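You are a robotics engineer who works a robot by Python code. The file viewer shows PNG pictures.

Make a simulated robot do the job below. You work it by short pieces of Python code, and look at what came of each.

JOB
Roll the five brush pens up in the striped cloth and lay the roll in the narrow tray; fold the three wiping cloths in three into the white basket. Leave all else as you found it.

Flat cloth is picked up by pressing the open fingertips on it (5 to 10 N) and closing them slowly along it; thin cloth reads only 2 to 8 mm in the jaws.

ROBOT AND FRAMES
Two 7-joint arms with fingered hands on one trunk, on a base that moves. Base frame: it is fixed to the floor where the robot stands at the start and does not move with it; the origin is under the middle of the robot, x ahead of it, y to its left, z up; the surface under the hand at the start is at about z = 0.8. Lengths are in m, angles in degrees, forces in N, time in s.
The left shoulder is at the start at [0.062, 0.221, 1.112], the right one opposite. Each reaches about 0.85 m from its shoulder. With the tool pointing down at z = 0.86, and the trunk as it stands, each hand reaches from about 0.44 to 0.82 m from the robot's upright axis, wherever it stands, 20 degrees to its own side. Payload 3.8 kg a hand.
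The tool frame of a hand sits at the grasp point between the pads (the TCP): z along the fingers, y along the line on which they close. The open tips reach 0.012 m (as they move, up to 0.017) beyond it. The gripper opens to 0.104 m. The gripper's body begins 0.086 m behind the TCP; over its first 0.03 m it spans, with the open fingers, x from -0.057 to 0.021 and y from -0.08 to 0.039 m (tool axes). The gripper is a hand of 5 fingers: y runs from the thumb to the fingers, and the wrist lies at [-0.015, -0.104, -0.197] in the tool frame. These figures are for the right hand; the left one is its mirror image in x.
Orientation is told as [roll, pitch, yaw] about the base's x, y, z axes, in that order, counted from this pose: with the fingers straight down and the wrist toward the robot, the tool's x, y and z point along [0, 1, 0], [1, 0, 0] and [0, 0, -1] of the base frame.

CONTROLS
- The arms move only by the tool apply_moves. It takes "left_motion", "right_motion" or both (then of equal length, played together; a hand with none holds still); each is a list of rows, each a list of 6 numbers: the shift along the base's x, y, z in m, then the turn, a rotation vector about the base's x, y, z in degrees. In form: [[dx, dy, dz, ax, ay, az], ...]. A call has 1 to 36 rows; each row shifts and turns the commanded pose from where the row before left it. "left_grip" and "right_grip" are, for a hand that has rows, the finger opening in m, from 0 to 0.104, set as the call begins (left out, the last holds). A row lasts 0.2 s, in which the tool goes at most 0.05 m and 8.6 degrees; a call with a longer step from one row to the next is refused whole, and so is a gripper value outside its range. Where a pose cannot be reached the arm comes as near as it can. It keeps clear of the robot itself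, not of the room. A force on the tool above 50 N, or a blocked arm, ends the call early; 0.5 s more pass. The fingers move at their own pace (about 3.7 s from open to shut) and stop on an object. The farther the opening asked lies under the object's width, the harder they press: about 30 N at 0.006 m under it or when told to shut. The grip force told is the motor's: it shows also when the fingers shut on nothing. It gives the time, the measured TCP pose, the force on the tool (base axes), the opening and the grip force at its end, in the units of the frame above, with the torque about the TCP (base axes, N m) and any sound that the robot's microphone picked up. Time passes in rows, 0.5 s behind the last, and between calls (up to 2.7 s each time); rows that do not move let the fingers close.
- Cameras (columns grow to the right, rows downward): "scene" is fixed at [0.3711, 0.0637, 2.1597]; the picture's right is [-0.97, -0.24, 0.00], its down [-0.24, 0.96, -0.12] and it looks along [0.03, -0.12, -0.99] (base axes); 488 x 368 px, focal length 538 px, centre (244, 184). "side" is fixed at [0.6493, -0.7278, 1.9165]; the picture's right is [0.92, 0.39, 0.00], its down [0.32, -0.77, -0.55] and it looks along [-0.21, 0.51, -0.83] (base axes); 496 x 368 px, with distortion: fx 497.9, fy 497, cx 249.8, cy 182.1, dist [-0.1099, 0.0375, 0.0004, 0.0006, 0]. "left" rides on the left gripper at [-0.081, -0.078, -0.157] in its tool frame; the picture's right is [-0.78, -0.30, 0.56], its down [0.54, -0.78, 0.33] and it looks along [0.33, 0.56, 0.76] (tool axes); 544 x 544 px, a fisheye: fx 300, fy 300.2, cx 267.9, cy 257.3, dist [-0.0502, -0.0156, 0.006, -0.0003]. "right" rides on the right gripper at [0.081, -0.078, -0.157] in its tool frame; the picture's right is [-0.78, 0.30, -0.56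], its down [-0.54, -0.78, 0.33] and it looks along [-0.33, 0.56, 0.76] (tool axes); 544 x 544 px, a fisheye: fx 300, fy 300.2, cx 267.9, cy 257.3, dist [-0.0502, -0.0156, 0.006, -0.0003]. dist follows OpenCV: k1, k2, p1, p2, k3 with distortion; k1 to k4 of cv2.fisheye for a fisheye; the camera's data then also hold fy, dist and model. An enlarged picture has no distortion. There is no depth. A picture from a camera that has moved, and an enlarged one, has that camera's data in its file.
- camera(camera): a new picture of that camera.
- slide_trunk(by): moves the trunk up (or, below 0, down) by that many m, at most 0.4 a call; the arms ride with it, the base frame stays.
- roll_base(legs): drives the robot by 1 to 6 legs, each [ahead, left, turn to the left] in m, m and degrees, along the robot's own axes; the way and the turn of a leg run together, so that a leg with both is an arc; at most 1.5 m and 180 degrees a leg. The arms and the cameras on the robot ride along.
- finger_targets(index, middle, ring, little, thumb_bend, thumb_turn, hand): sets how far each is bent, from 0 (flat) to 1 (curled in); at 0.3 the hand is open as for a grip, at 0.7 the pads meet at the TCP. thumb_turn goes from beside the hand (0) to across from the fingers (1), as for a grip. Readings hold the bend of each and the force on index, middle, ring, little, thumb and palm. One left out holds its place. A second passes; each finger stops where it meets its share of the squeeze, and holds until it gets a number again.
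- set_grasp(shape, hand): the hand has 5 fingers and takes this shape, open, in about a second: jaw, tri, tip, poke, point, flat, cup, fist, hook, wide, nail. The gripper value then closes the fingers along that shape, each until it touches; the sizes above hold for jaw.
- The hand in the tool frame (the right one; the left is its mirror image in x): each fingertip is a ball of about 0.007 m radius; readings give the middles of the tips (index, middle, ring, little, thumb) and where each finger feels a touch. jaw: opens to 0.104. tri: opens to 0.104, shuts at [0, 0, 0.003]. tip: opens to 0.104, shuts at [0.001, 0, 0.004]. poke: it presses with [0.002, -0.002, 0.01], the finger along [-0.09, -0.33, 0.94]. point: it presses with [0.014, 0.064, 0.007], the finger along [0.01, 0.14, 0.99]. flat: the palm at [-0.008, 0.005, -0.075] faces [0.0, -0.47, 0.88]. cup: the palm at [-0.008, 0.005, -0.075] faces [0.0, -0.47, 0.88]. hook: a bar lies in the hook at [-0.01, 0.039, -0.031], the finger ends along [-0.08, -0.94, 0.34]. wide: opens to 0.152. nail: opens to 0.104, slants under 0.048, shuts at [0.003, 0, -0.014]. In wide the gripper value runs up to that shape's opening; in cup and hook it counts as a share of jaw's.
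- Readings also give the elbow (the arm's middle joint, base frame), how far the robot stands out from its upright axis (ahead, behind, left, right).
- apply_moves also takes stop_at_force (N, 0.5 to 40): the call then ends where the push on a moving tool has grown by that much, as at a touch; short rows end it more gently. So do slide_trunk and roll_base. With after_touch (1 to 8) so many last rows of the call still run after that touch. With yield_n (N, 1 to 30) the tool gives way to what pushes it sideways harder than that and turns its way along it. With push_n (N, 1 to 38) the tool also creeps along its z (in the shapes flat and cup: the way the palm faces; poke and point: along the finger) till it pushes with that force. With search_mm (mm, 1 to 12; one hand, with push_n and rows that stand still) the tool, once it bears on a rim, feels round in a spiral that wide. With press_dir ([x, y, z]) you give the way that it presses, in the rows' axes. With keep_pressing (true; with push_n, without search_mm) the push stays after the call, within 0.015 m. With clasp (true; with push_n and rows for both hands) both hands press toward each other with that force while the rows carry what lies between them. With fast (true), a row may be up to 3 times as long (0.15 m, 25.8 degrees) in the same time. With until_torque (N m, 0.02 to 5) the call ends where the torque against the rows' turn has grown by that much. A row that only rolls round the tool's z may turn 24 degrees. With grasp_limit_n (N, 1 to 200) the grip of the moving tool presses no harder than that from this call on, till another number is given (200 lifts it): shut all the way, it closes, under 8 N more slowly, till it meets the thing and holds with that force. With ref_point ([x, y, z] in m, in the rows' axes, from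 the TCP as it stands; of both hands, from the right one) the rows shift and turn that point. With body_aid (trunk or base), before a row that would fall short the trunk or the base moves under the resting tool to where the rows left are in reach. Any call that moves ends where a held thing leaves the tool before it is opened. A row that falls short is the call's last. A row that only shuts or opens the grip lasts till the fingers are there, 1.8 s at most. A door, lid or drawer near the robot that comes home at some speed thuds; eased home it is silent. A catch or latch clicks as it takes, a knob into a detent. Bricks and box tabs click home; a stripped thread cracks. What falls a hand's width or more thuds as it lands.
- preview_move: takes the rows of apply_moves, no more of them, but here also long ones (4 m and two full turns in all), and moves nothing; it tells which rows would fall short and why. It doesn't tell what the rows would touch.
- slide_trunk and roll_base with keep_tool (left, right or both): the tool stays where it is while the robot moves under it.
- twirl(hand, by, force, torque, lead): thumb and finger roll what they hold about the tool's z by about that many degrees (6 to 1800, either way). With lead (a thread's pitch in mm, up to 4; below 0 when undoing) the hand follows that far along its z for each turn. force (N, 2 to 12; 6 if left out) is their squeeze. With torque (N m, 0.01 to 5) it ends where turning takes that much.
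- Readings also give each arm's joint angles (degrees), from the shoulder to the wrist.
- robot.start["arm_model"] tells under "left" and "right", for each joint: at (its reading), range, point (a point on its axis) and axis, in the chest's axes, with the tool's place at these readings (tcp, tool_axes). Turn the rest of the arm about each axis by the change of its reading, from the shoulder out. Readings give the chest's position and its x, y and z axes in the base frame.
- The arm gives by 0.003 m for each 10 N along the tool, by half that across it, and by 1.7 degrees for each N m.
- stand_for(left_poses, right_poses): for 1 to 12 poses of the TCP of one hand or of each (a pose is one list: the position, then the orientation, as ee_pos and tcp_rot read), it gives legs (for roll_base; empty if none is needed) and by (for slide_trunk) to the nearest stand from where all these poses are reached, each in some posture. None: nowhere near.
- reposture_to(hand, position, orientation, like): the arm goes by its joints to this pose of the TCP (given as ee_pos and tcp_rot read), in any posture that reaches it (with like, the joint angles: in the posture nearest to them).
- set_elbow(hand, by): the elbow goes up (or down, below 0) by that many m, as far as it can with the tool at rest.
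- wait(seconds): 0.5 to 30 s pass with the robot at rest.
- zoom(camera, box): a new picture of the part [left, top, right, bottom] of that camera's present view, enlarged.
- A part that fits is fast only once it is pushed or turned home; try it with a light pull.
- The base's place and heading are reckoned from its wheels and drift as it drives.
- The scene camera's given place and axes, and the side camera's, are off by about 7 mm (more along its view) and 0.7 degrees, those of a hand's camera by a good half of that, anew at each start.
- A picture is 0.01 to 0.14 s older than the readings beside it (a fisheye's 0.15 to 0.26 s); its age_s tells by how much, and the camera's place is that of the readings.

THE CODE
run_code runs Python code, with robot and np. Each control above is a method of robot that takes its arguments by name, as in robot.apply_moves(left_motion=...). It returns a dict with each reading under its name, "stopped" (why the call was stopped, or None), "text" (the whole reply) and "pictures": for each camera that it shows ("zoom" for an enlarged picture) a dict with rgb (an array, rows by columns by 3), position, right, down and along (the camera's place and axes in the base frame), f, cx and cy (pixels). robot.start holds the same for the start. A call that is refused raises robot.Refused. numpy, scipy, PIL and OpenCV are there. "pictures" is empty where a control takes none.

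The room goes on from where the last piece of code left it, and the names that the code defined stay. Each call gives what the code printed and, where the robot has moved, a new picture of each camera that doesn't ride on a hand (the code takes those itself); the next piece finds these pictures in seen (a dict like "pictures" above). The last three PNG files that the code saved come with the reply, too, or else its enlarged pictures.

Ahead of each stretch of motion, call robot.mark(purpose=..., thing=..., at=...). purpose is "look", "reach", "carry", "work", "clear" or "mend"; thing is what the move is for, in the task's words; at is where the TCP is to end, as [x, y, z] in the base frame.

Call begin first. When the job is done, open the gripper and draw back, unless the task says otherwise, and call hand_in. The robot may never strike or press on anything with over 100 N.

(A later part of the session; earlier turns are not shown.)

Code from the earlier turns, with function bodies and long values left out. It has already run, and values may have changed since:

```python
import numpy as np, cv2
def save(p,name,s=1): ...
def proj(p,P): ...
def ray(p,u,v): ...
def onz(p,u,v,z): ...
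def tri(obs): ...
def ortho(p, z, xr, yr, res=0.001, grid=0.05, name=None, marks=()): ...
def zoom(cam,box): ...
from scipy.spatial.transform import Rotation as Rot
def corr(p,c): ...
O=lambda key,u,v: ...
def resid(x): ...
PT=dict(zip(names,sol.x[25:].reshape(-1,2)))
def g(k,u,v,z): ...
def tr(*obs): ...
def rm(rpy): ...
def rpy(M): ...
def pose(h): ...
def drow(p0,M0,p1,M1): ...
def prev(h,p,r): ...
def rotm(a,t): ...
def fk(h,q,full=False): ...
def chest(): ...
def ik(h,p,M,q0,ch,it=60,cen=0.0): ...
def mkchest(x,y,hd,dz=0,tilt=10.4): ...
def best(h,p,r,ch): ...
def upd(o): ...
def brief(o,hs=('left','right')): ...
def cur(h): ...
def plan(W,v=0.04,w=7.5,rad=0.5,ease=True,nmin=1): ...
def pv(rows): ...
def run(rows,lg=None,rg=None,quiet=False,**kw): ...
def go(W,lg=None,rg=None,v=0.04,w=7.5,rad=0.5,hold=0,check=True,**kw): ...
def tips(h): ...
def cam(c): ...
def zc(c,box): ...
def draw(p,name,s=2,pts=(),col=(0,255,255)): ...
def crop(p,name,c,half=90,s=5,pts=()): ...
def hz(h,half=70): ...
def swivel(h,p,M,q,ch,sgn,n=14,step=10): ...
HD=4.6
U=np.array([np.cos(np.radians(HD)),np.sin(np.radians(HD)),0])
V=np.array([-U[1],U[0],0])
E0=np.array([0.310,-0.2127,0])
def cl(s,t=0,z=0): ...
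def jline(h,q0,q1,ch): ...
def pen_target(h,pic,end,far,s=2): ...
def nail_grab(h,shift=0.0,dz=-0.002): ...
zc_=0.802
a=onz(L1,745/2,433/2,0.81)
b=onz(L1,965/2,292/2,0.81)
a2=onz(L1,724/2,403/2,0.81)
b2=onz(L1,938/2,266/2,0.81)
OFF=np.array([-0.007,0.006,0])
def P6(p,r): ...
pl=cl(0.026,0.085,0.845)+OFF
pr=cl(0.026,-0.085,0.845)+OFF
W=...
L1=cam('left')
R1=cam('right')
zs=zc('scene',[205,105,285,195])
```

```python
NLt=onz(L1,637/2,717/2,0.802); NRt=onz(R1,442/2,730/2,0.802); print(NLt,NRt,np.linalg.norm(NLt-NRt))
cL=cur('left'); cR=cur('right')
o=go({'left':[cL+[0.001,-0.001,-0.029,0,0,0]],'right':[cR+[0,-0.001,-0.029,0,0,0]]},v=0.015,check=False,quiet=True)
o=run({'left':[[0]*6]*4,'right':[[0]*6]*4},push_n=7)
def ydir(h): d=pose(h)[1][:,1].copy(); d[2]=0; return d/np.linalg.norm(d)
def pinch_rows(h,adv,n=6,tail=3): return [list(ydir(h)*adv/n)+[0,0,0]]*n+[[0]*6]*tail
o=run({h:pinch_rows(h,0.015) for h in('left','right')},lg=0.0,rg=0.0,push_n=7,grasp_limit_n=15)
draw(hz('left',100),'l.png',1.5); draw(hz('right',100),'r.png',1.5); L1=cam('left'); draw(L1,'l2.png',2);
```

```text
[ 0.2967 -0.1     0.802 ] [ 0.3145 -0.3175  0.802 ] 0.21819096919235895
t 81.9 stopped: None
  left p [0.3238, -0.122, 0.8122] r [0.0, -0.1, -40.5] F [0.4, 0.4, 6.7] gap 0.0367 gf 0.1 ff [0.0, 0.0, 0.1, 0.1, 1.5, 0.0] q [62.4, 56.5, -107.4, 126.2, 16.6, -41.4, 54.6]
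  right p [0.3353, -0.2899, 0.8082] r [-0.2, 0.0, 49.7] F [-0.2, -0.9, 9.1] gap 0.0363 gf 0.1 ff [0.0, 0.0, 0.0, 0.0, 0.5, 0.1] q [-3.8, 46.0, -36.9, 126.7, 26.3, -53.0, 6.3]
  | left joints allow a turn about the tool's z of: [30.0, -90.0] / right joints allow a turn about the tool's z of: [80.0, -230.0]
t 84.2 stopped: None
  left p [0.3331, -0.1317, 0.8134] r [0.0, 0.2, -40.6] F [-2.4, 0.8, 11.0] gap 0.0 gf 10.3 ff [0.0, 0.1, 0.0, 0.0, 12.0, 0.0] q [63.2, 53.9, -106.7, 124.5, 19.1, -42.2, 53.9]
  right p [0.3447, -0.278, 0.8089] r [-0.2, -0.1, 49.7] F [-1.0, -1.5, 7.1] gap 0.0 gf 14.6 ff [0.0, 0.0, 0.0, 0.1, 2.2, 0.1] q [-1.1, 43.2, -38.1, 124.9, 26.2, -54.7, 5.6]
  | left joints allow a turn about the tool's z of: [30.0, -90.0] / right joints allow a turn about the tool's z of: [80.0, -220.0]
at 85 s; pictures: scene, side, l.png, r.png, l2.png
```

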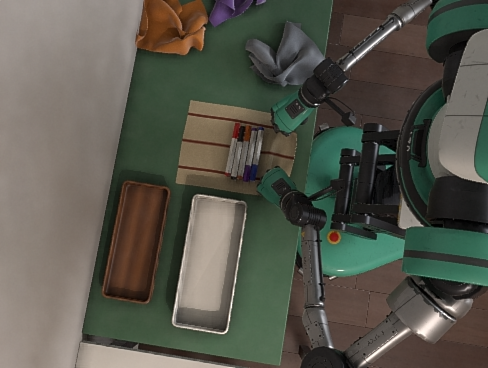

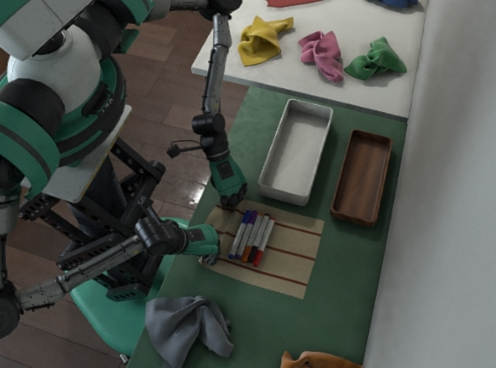

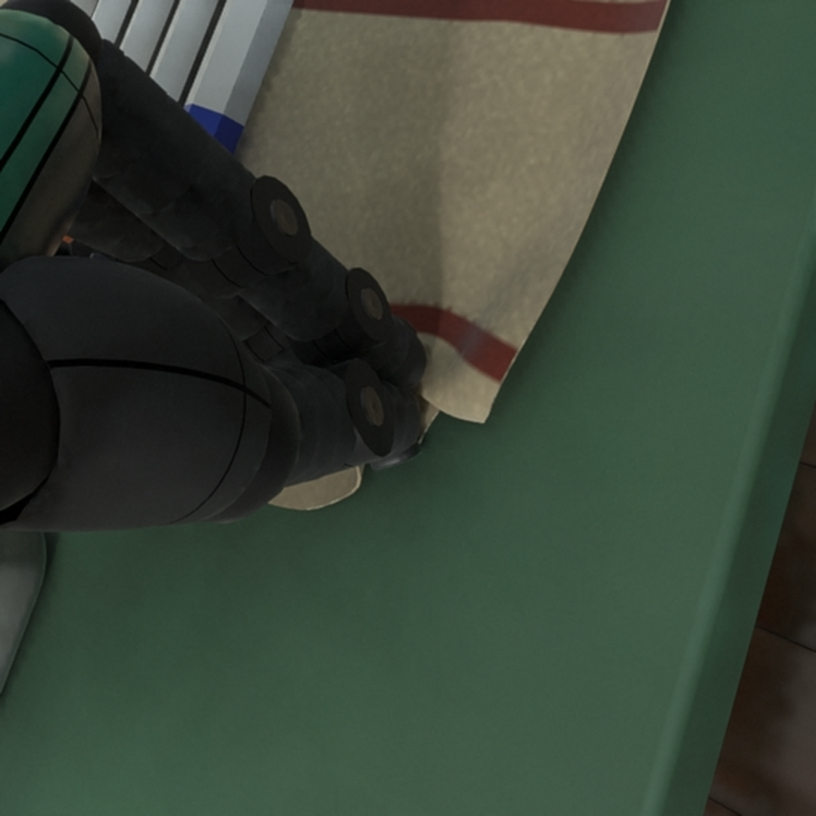

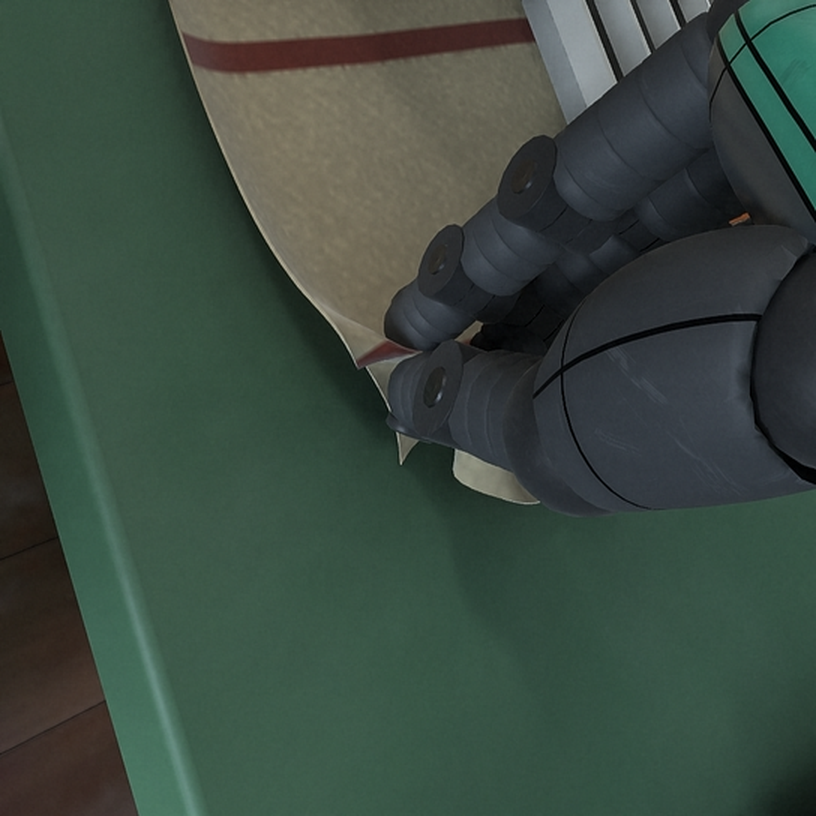

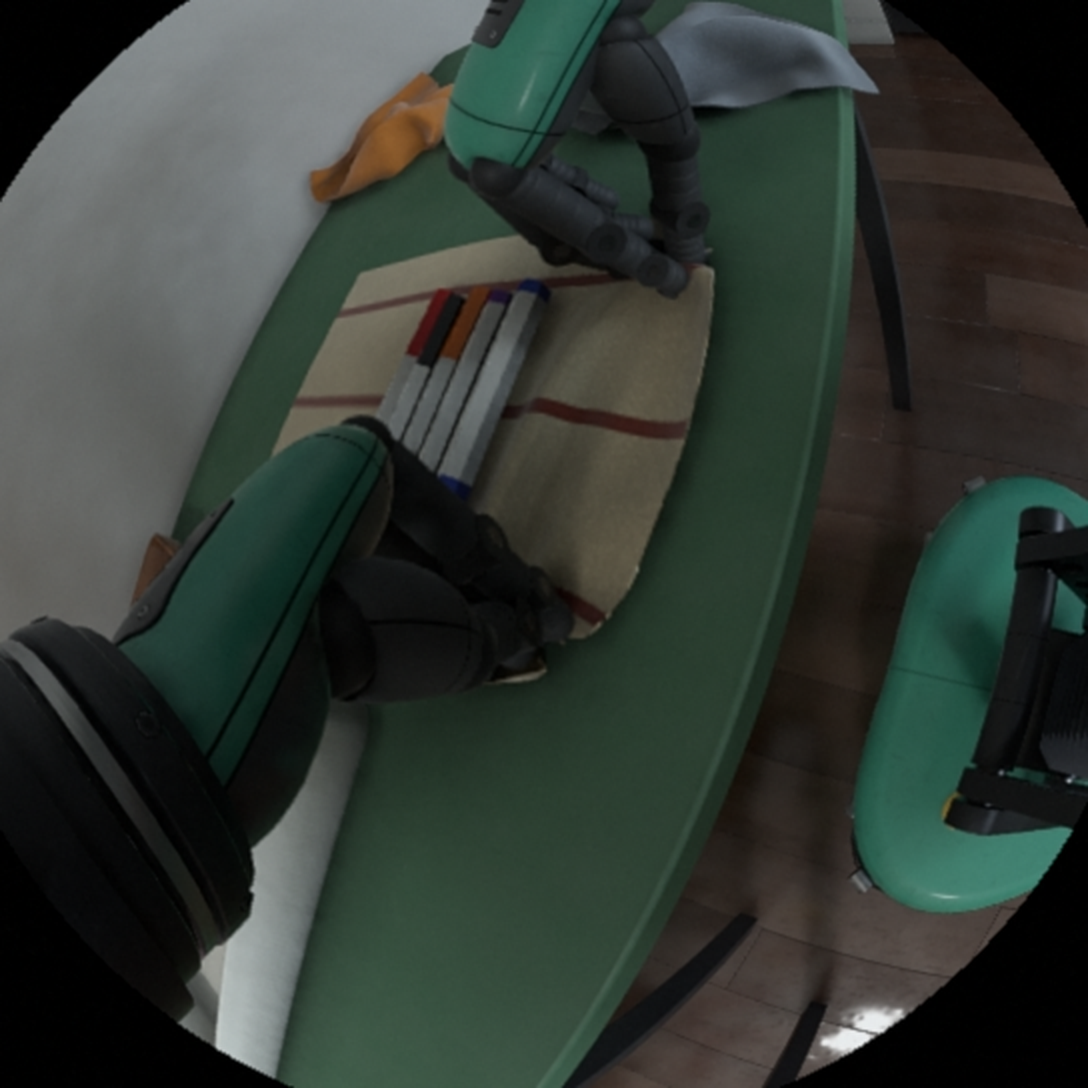

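```python
robot.mark(purpose='work',thing='roll the pens up in the striped cloth',at=[0.5,-0.2,0.82])
def both(d,lat=0.0,dr=(0,0,0)):
    return {'left':cur('left')+np.r_[U*d[0]+V*(d[1]+lat)+[0,0,d[2]],dr],'right':cur('right')+np.r_[U*d[0]+V*(d[1]-lat)+[0,0,d[2]],dr]}
def seq(*Ws): return {h:[w[h] for w in Ws] for h in Ws[0]}
o=go(seq(both([0.003,0,0.025]),both([0.025,0,0.05],0.002)),v=0.012,check=False)
L1=cam('left');R1=cam('right'); draw(L1,'l.png',2); draw(R1,'r.png',2)
zd=zc('side',[180,180,320,310]); draw(zd,'z1.png',2);
```

```text
t 87.2 stopped: None
  left p [0.3595, -0.127, 0.859] r [0.1, 0.3, -40.5] F [0.2, 0.1, -0.4] gap 0.0 gf 2.4 ff [0.0, 0.1, 0.1, 0.0, 0.1, 0.0] q [70.2, 55.8, -104.6, 127.0, 30.8, -43.9, 47.9]
  right p [0.3705, -0.2789, 0.8562] r [0.0, 0.0, 49.7] F [-0.7, 0.2, -0.2] gap 0.0 gf 14.8 ff [0.1, 0.0, 0.0, 0.0, 0.2, 0.1] q [5.0, 43.6, -35.5, 127.9, 32.7, -61.9, 5.6]
  | left joints allow a turn about the tool's z of: [30.0, -130.0] / right joints allow a turn about the tool's z of: [100.0, -210.0]
at 87 s; pictures: scene, side, l.png, r.png, z1.png
```

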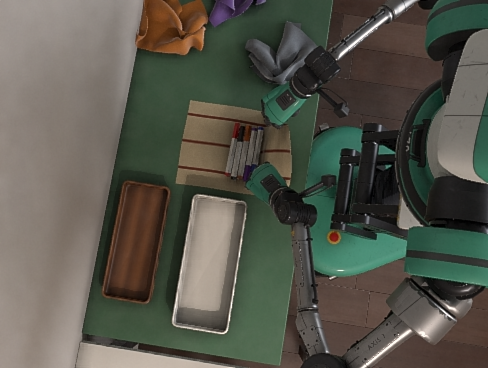

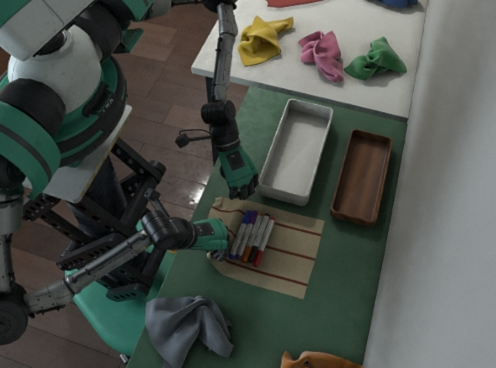

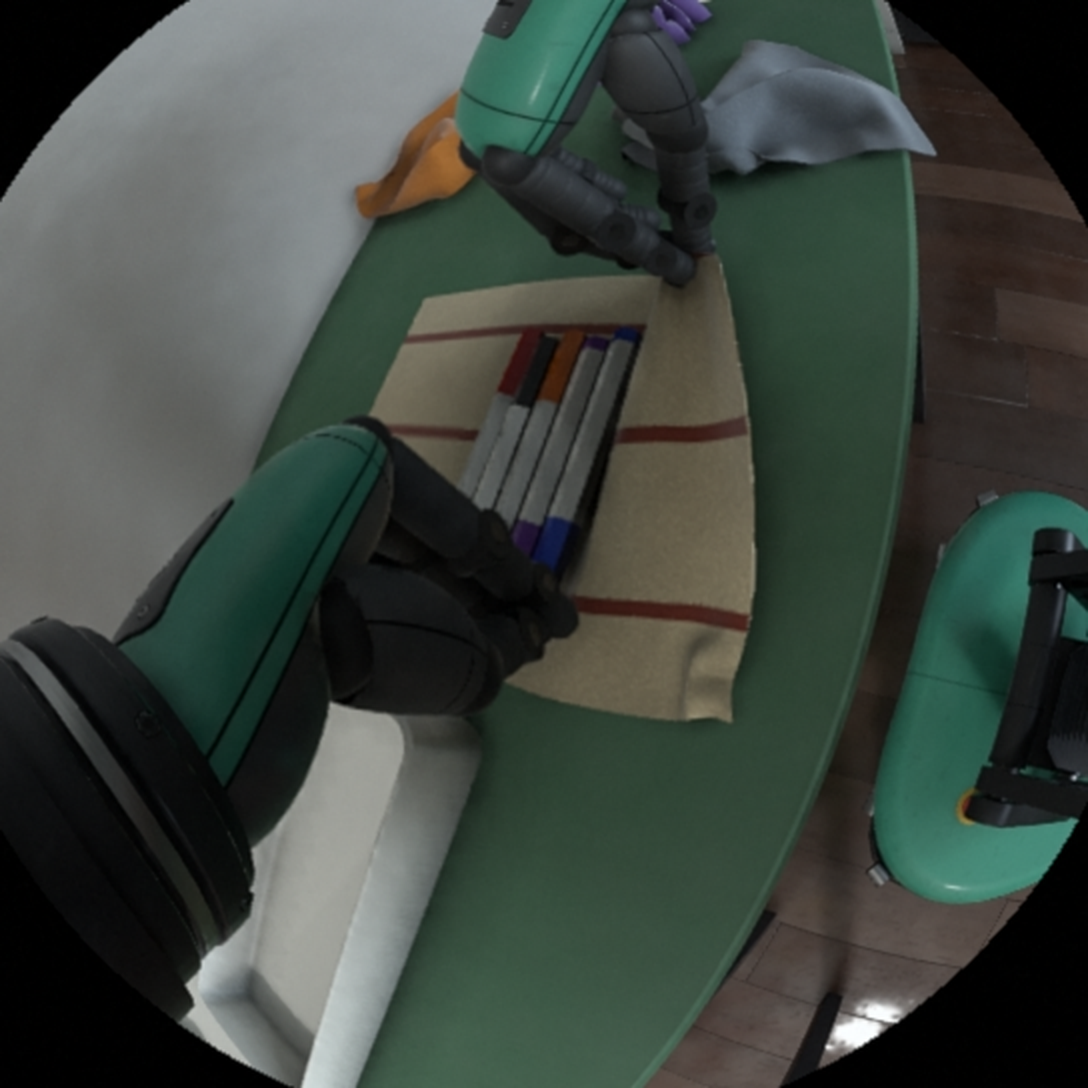

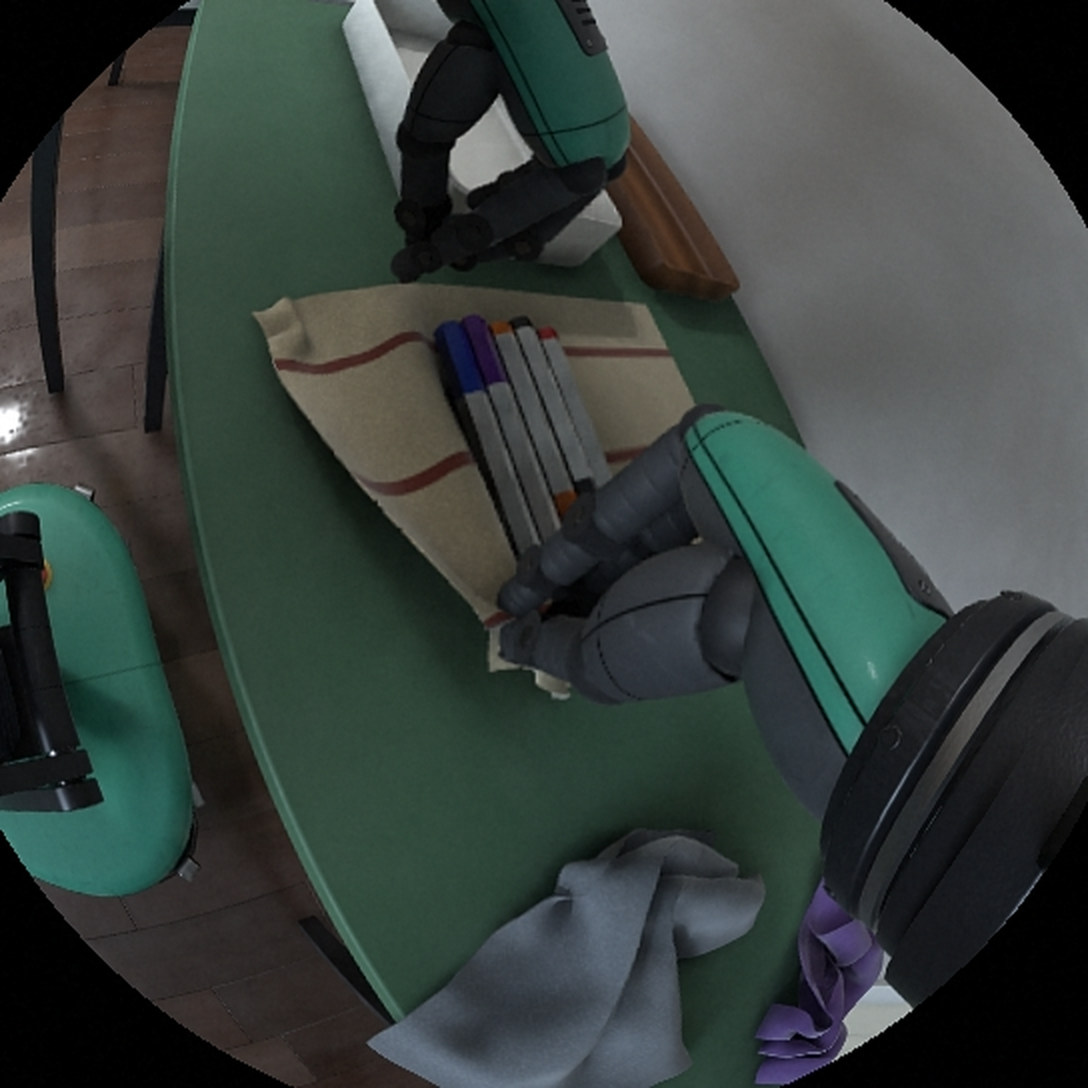

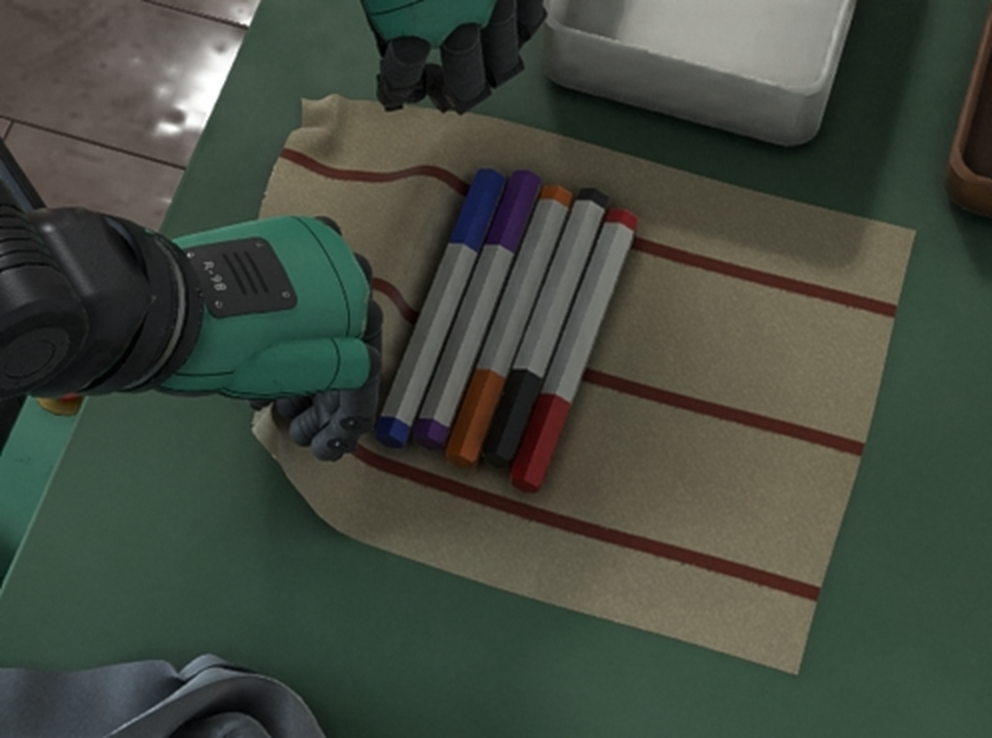

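```python
robot.mark(purpose='mend',thing='left near corner of the striped cloth',at=[0.335,-0.135,0.812])
X,e=tri([(L1,732/2,722/2),(R1,253/2,312/2)]); print(X,e)
c=onz(L1,732/2,722/2,0.804); print(c)
yw=HD-45; d=np.array([np.cos(np.radians(yw)),np.sin(np.radians(yw)),0]); t=c+d*0.047
o=go({'left':[[t[0]+0.003,t[1],0.85,0,0,yw],[t[0],t[1],0.84,0,0,yw],[t[0],t[1],0.818,0,0,yw]]},lg=0.046,v=0.007,check=False)
o=run({'left':[[0]*6]*4},push_n=7)
draw(hz('left',100),'l.png',1.5)
o=run({'left':pinch_rows('left',0.01,7,3)},lg=0.0,push_n=7,grasp_limit_n=15)
draw(hz('left',100),'l2.png',1.5); R1=cam('right'); draw(R1,'r.png',2);
```

```text
[ 0.308  -0.1176  0.7951] [0.0021 0.0021]
[ 0.3035 -0.1185  0.804 ]
t 89.6 stopped: None
  left p [0.3386, -0.1487, 0.8179] r [-0.3, -0.1, -40.5] F [0.3, -0.2, -0.2] gap 0.0452 gf 0.0 ff [0.0, 0.0, 0.0, 0.0, 0.0, 0.1] q [63.6, 51.0, -106.0, 124.2, 19.5, -44.2, 55.2]
  | left joints allow a turn about the tool's z of: [30.0, -90.0]
t 90.9 stopped: None
  left p [0.3389, -0.1493, 0.8126] r [-0.2, -0.2, -40.5] F [0.4, -0.2, 7.6] gap 0.0464 gf 0.1 ff [0.0, 0.0, 0.0, 0.1, 0.0, 0.1] q [62.8, 50.6, -105.9, 123.2, 18.8, -43.7, 55.3]
  | left joints allow a turn about the tool's z of: [30.0, -90.0]
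t 93.4 stopped: None
  left p [0.346, -0.1558, 0.8133] r [-0.3, -0.2, -40.5] F [-0.1, -1.2, 3.6] gap 0.0 gf 15.2 ff [0.1, 0.0, 0.0, 0.0, 0.3, 0.1] q [63.1, 49.0, -105.4, 121.9, 20.0, -44.0, 55.0]
  | left joints allow a turn about the tool's z of: [30.0, -90.0]
at 94 s; pictures: scene, side, l.png, l2.png, r.png
```

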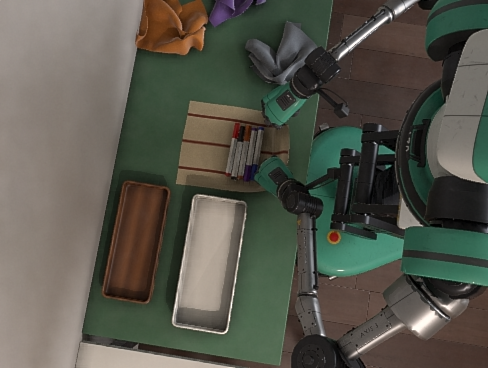

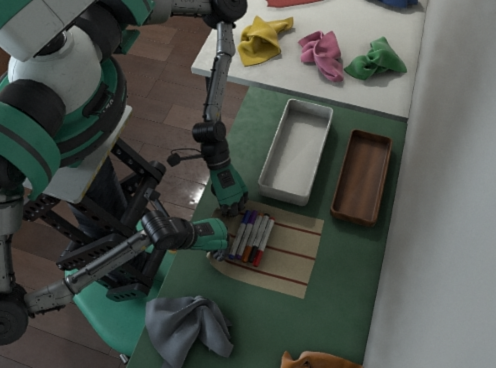

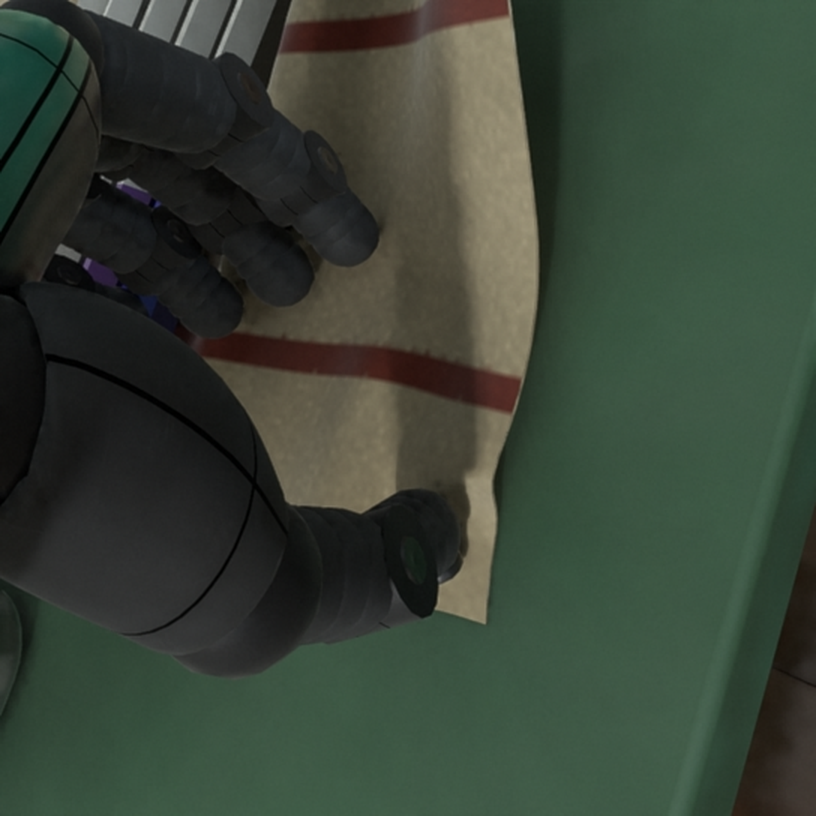

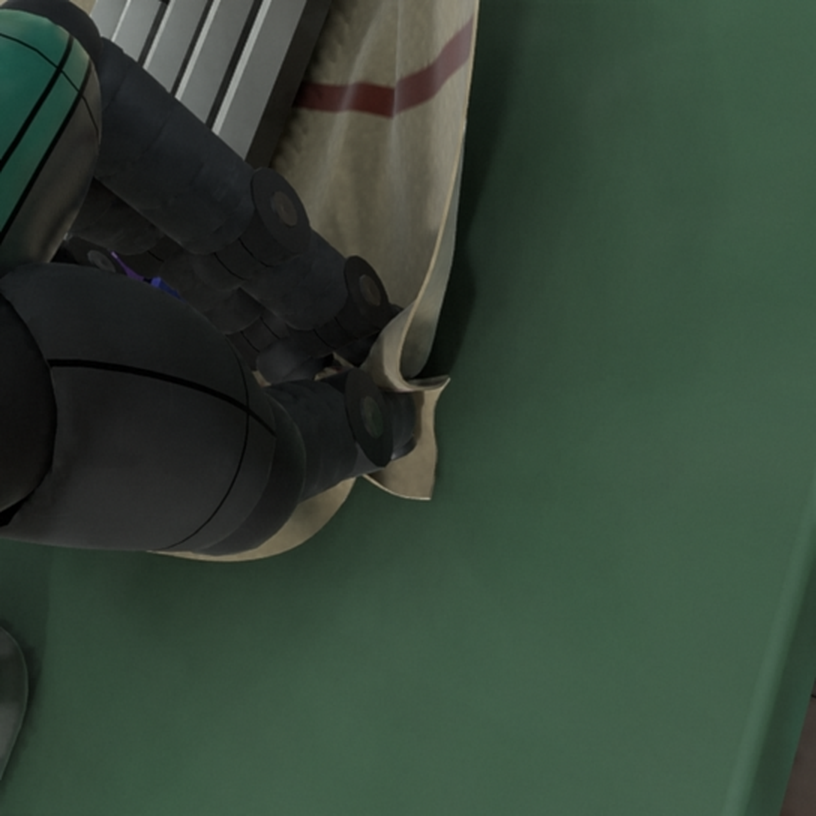

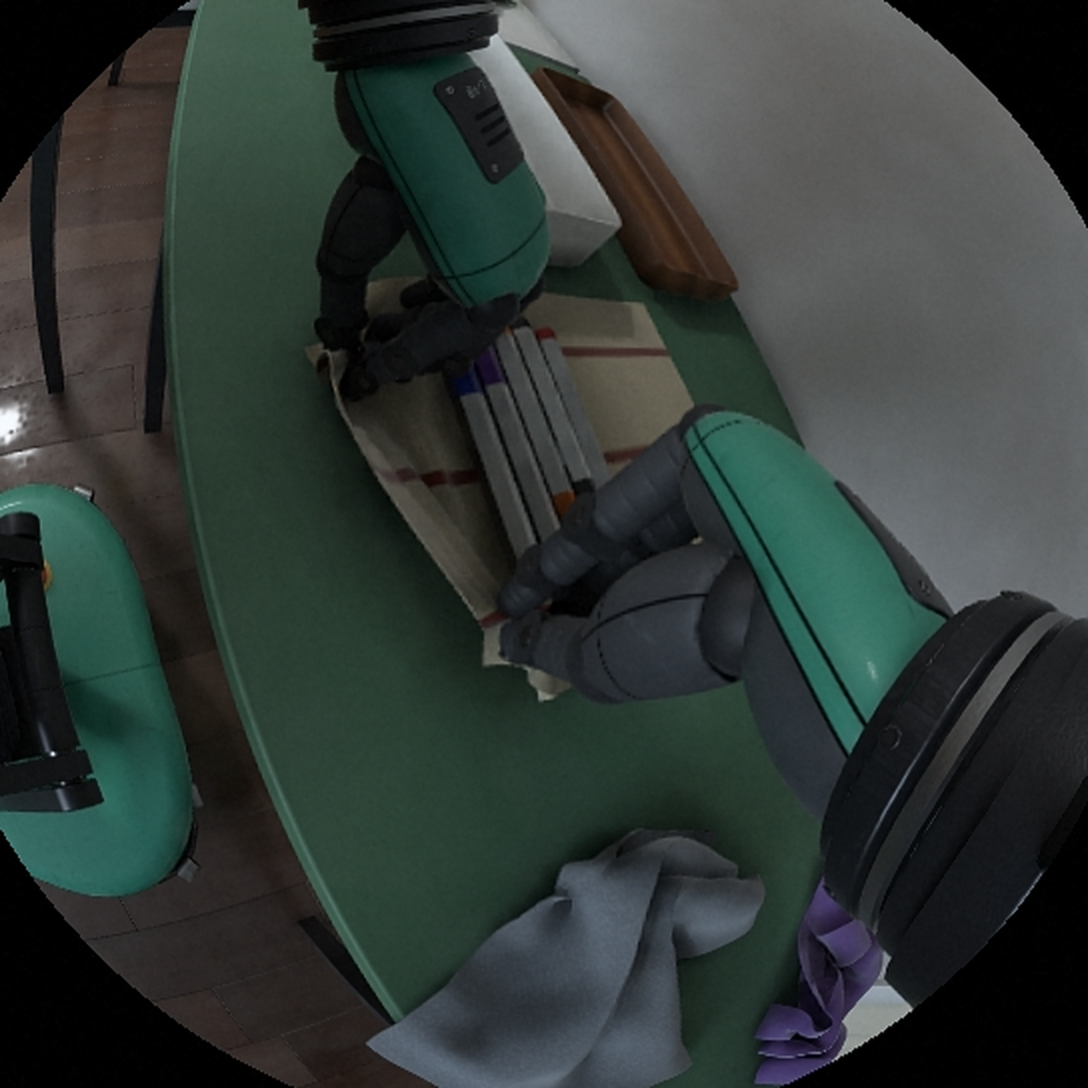

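```python
robot.mark(purpose='work',thing='roll the pens up in the striped cloth',at=[0.47,-0.2,0.84])
def H2(s,z,tl=0.063,tr=-0.066,pit=0,yaw=45,ds=0.0,dz=0.003):
    def ori(sg): return rpy(Rot.from_rotvec(V*np.radians(pit)).as_matrix()@rm([0,0,HD+sg*yaw]))
    return {'left':np.r_[cl(s+ds,tl,z+dz)+OFF,ori(-1)],'right':np.r_[cl(s,tr,z)+OFF,ori(1)]}
w0=H2(0.066,0.858,tl=0.052,tr=-0.075,ds=-0.005,dz=-0.003)
o=go(seq(w0,H2(0.10,0.875,pit=5),H2(0.15,0.868,pit=15)),v=0.012,w=4)
L1=cam('left');R1=cam('right'); draw(L1,'l.png',2); draw(R1,'r.png',2)
zd=zc('side',[200,190,320,300]); draw(zd,'z1.png',2);
```

```text
preview 13 rows: every row is in reach
t 96.5 stopped: None
  left p [0.4486, -0.1322, 0.8686] r [-10.8, 10.7, -41.5] F [0.3, -0.3, -0.4] gap 0.0 gf 14.8 ff [0.1, 0.1, 0.1, 0.0, 0.1, 0.1] q [79.9, 41.9, -102.7, 100.0, 78.5, -43.0, 18.4]
  right p [0.4578, -0.2606, 0.8687] r [10.6, 10.9, 50.7] F [-0.3, 0.5, 0.3] gap 0.0 gf 15.4 ff [0.0, 0.0, 0.0, 0.0, 0.1, 0.0] q [28.6, 29.4, -37.2, 101.4, 50.9, -78.2, -2.1]
  | left joints allow a turn about the tool's z of: [120.0, -180.0] / right joints allow a turn about the tool's z of: [80.0, -120.0]
at 97 s; pictures: scene, side, l.png, r.png, z1.png
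```

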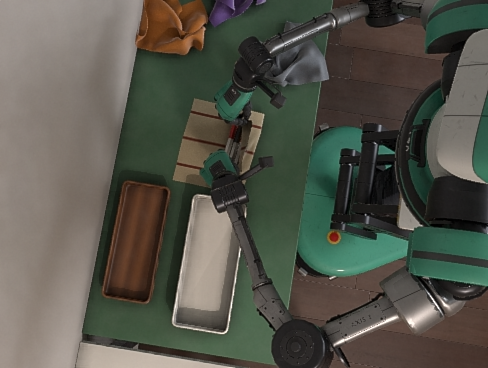

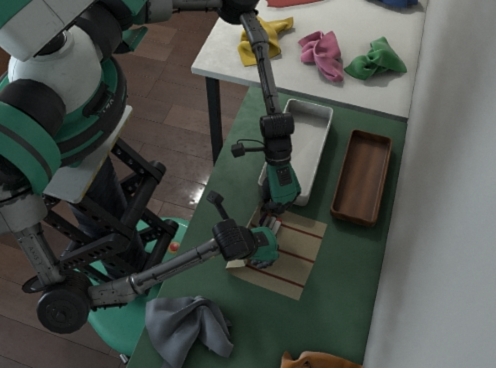

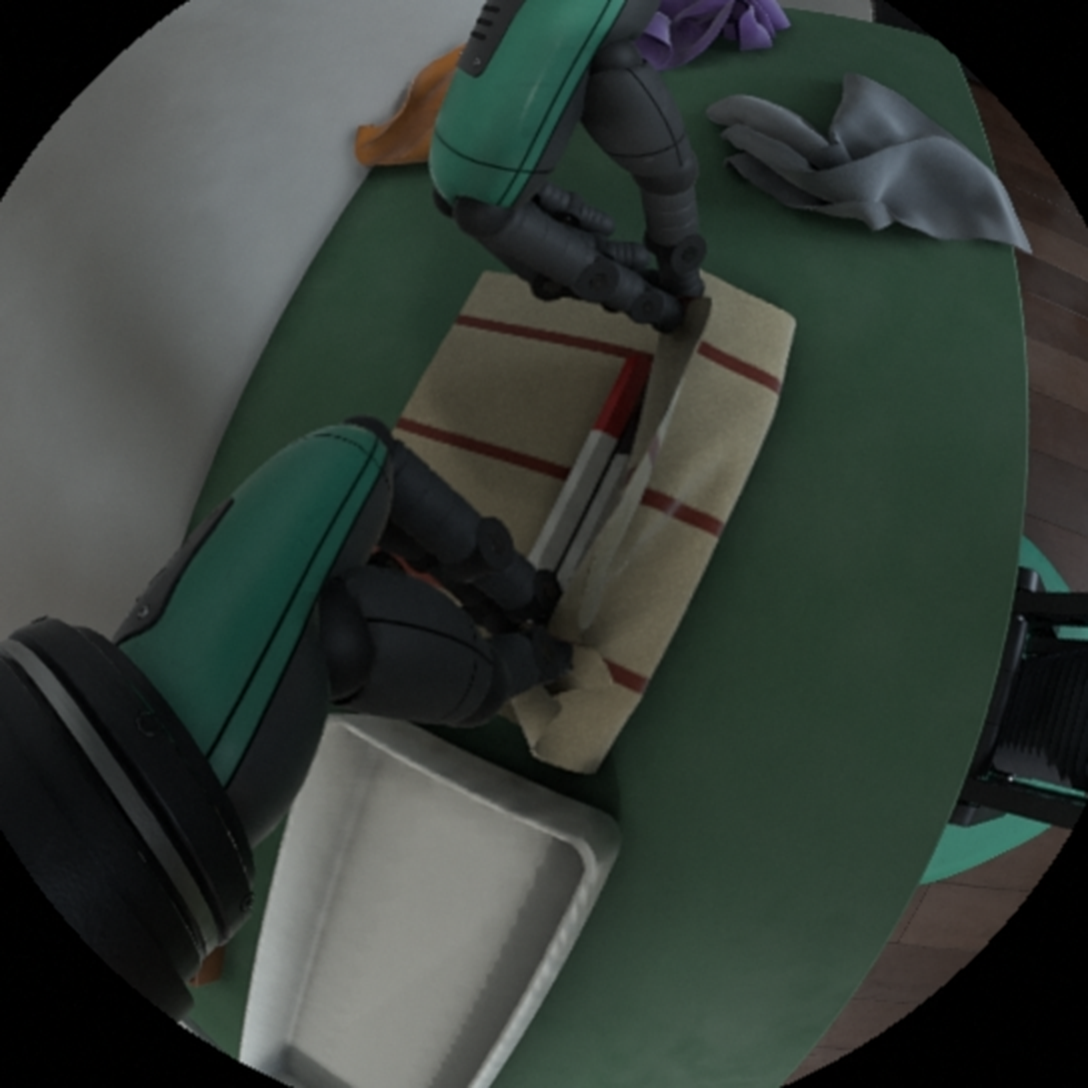

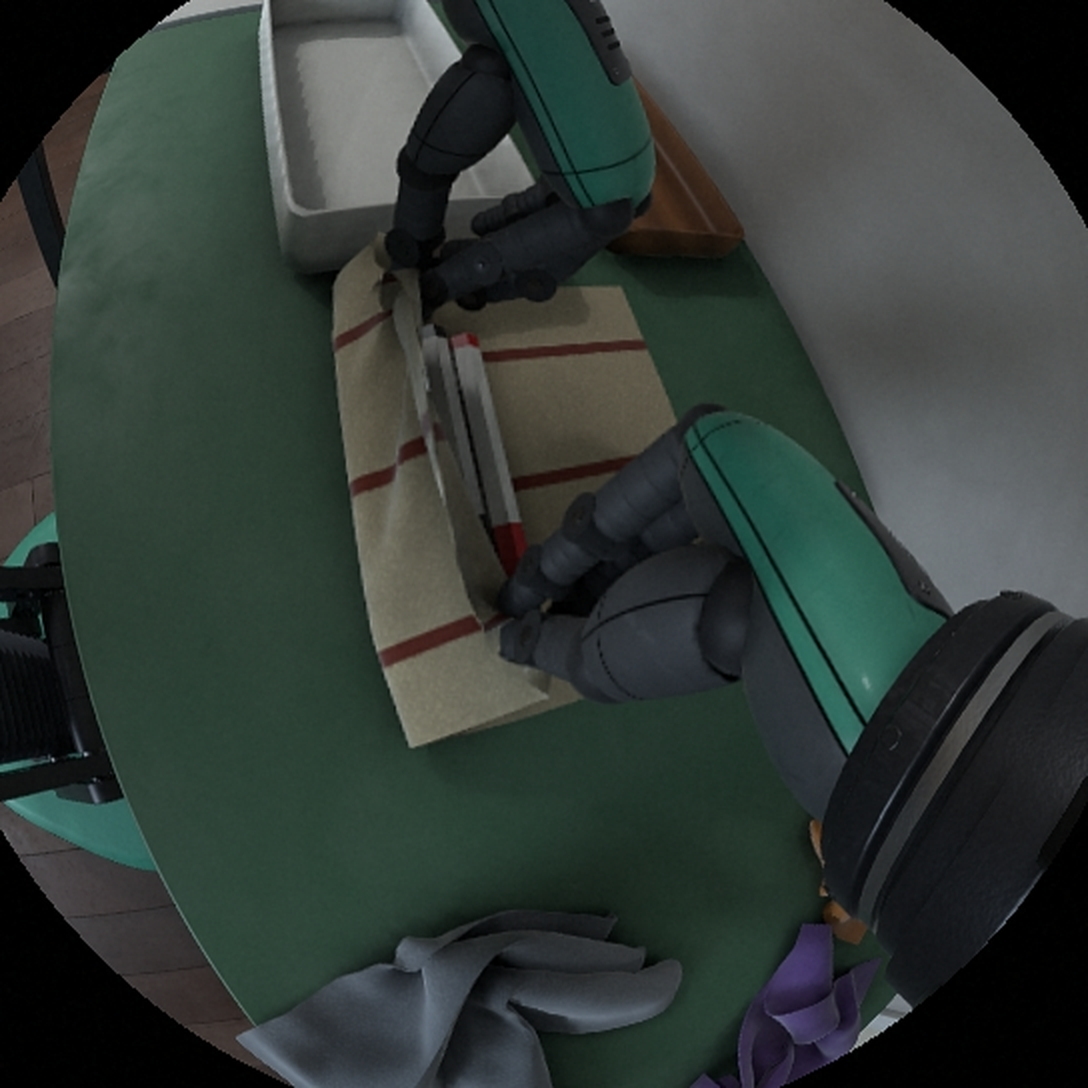

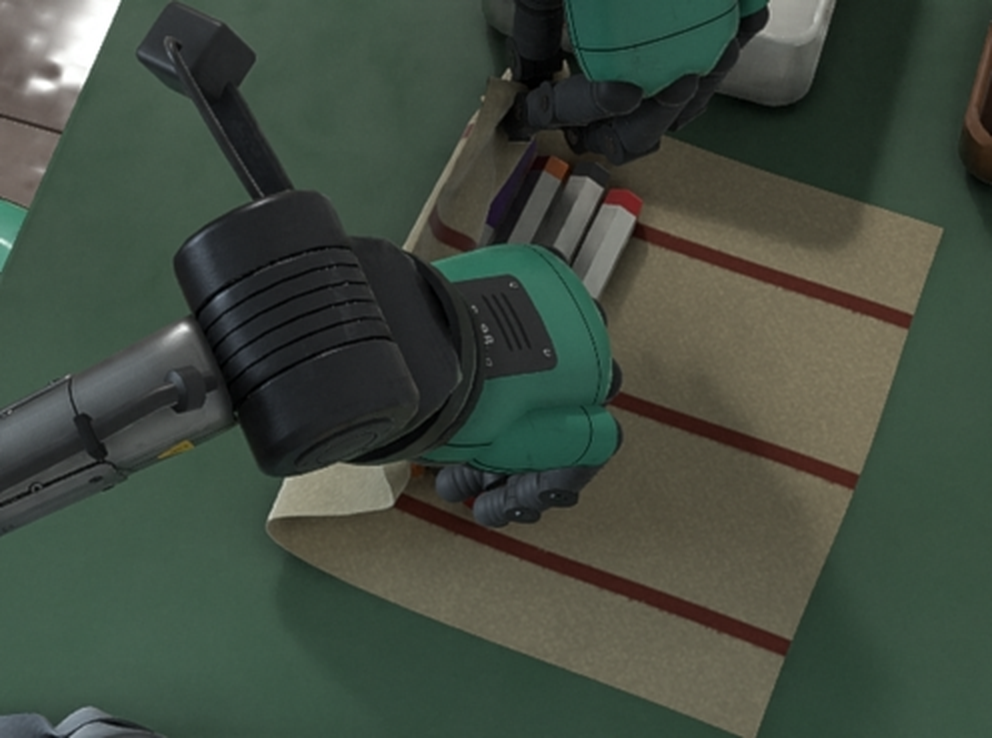

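```python
zr=zc('right',[150,110,310,330]); draw(zr,'r.png',1.8)
zl=zc('left',[240,120,420,360]); draw(zl,'l.png',1.8)
zs=zc('scene',[170,85,290,200]); draw(zs,'z1.png',2,[cl(s,t,0.805) for t in(-.12,0.12) for s in np.arange(0,0.31,0.05)]);
def st(P,told=True): d=np.asarray(P)-E0-(OFF if told else 0); return np.array([d@U,d@V,d[2]])
print('red ends',st(onz(R1,466/2,338/2,0.81)),st(onz(L1,640/2,357/2,0.81)))
print('fold',st(onz(R1,410/2,745/2,0.815)),st(onz(L1,797/2,320/2,0.815)),tri([(R1,410/2,745/2),(L1,797/2,320/2)]))
```

```text
red ends [0.1875 0.0705 0.81  ] [ 0.1706 -0.0665  0.81  ]
fold [ 0.1047 -0.0965  0.815 ] [ 0.1009 -0.1005  0.815 ] (array([ 0.4124, -0.2934,  0.8231]), array([0.0018, 0.0018]))
at 97 s; pictures: r.png, l.png, z1.png
```

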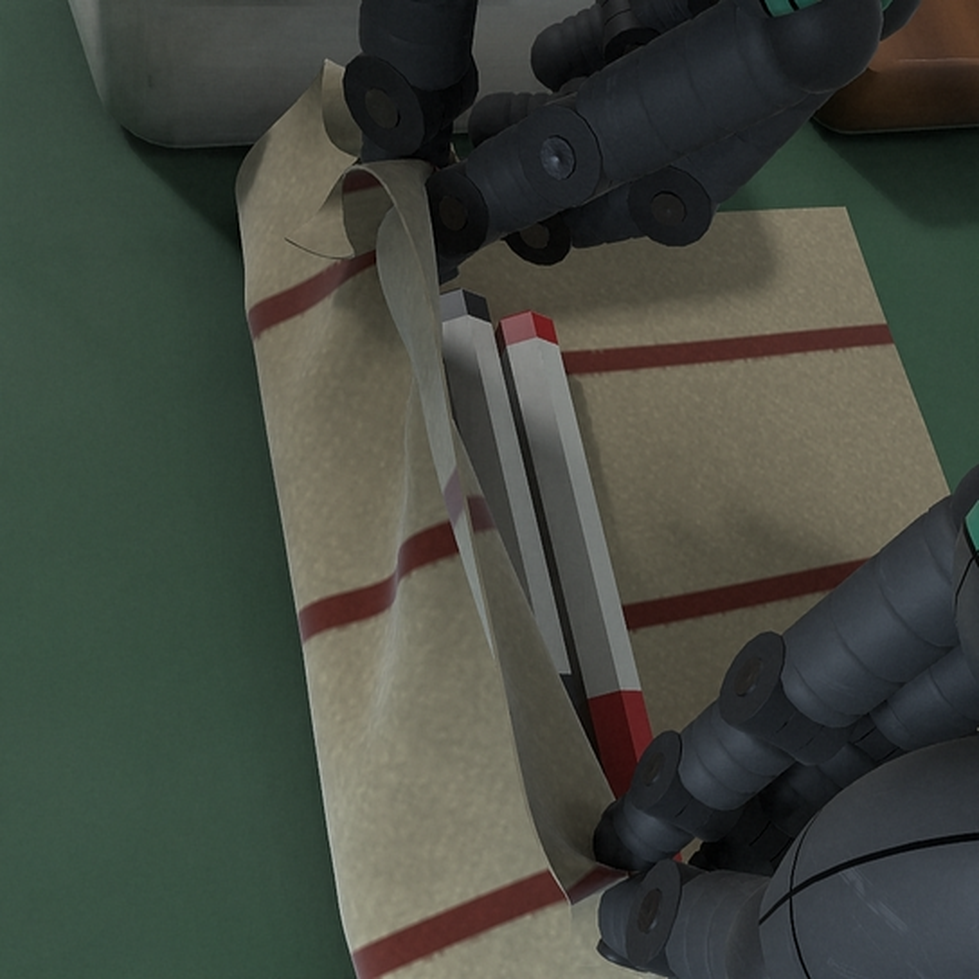

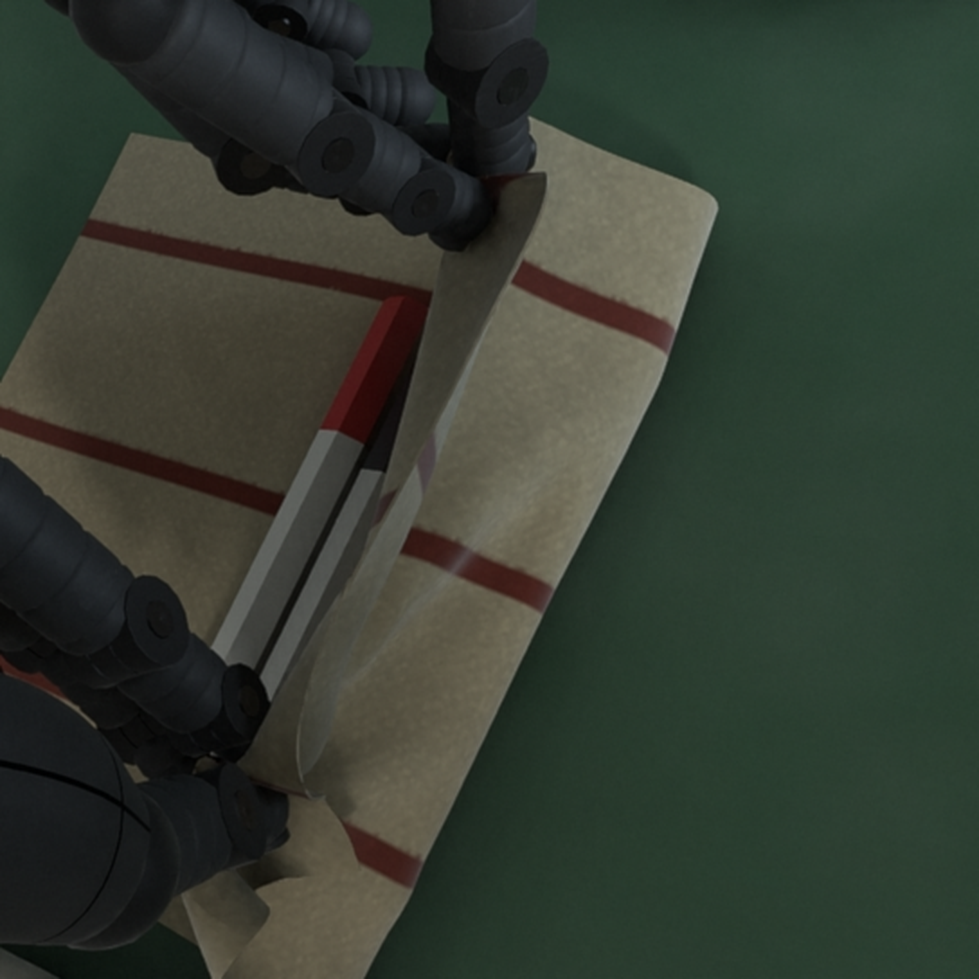

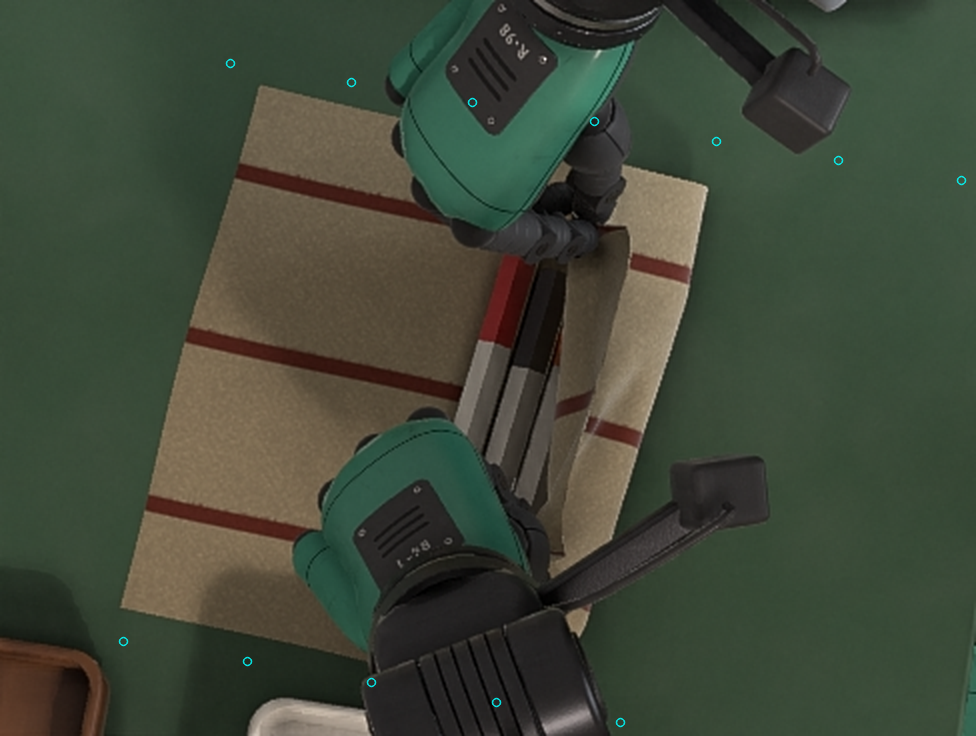

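```python
o=go(seq(H2(0.17,0.855,pit=28,ds=0.005),H2(0.18,0.838,pit=38,ds=0.008,dz=0.002)),v=0.012,w=5)
L1=cam('left');R1=cam('right'); draw(L1,'l.png',2); draw(R1,'r.png',2)
zd=zc('side',[200,190,320,300]); draw(zd,'z1.png',2);
```

```text
preview 6 rows: every row is in reach
t 98.3 stopped: None
  left p [0.4849, -0.1285, 0.8405] r [-28.6, 25.8, -46.8] F [0.2, -1.3, -0.3] gap 0.0 gf 15.2 ff [0.0, 0.0, 0.0, 0.0, 0.0, 0.1] q [73.6, 23.4, -95.9, 60.3, 109.2, -63.1, -8.5]
  right p [0.4874, -0.2582, 0.8371] r [28.9, 25.5, 56.2] F [-0.3, 1.3, 0.3] gap 0.0 gf 15.9 ff [0.0, 0.0, 0.0, 0.0, 0.1, 0.0] q [43.6, 16.0, -38.8, 64.2, 61.9, -88.7, -11.1]
  | left joints allow a turn about the tool's z of: [30.0, -110.0] / right joints allow a turn about the tool's z of: [110.0, -40.0]
at 98 s; pictures: scene, side, l.png, r.png, z1.png
```

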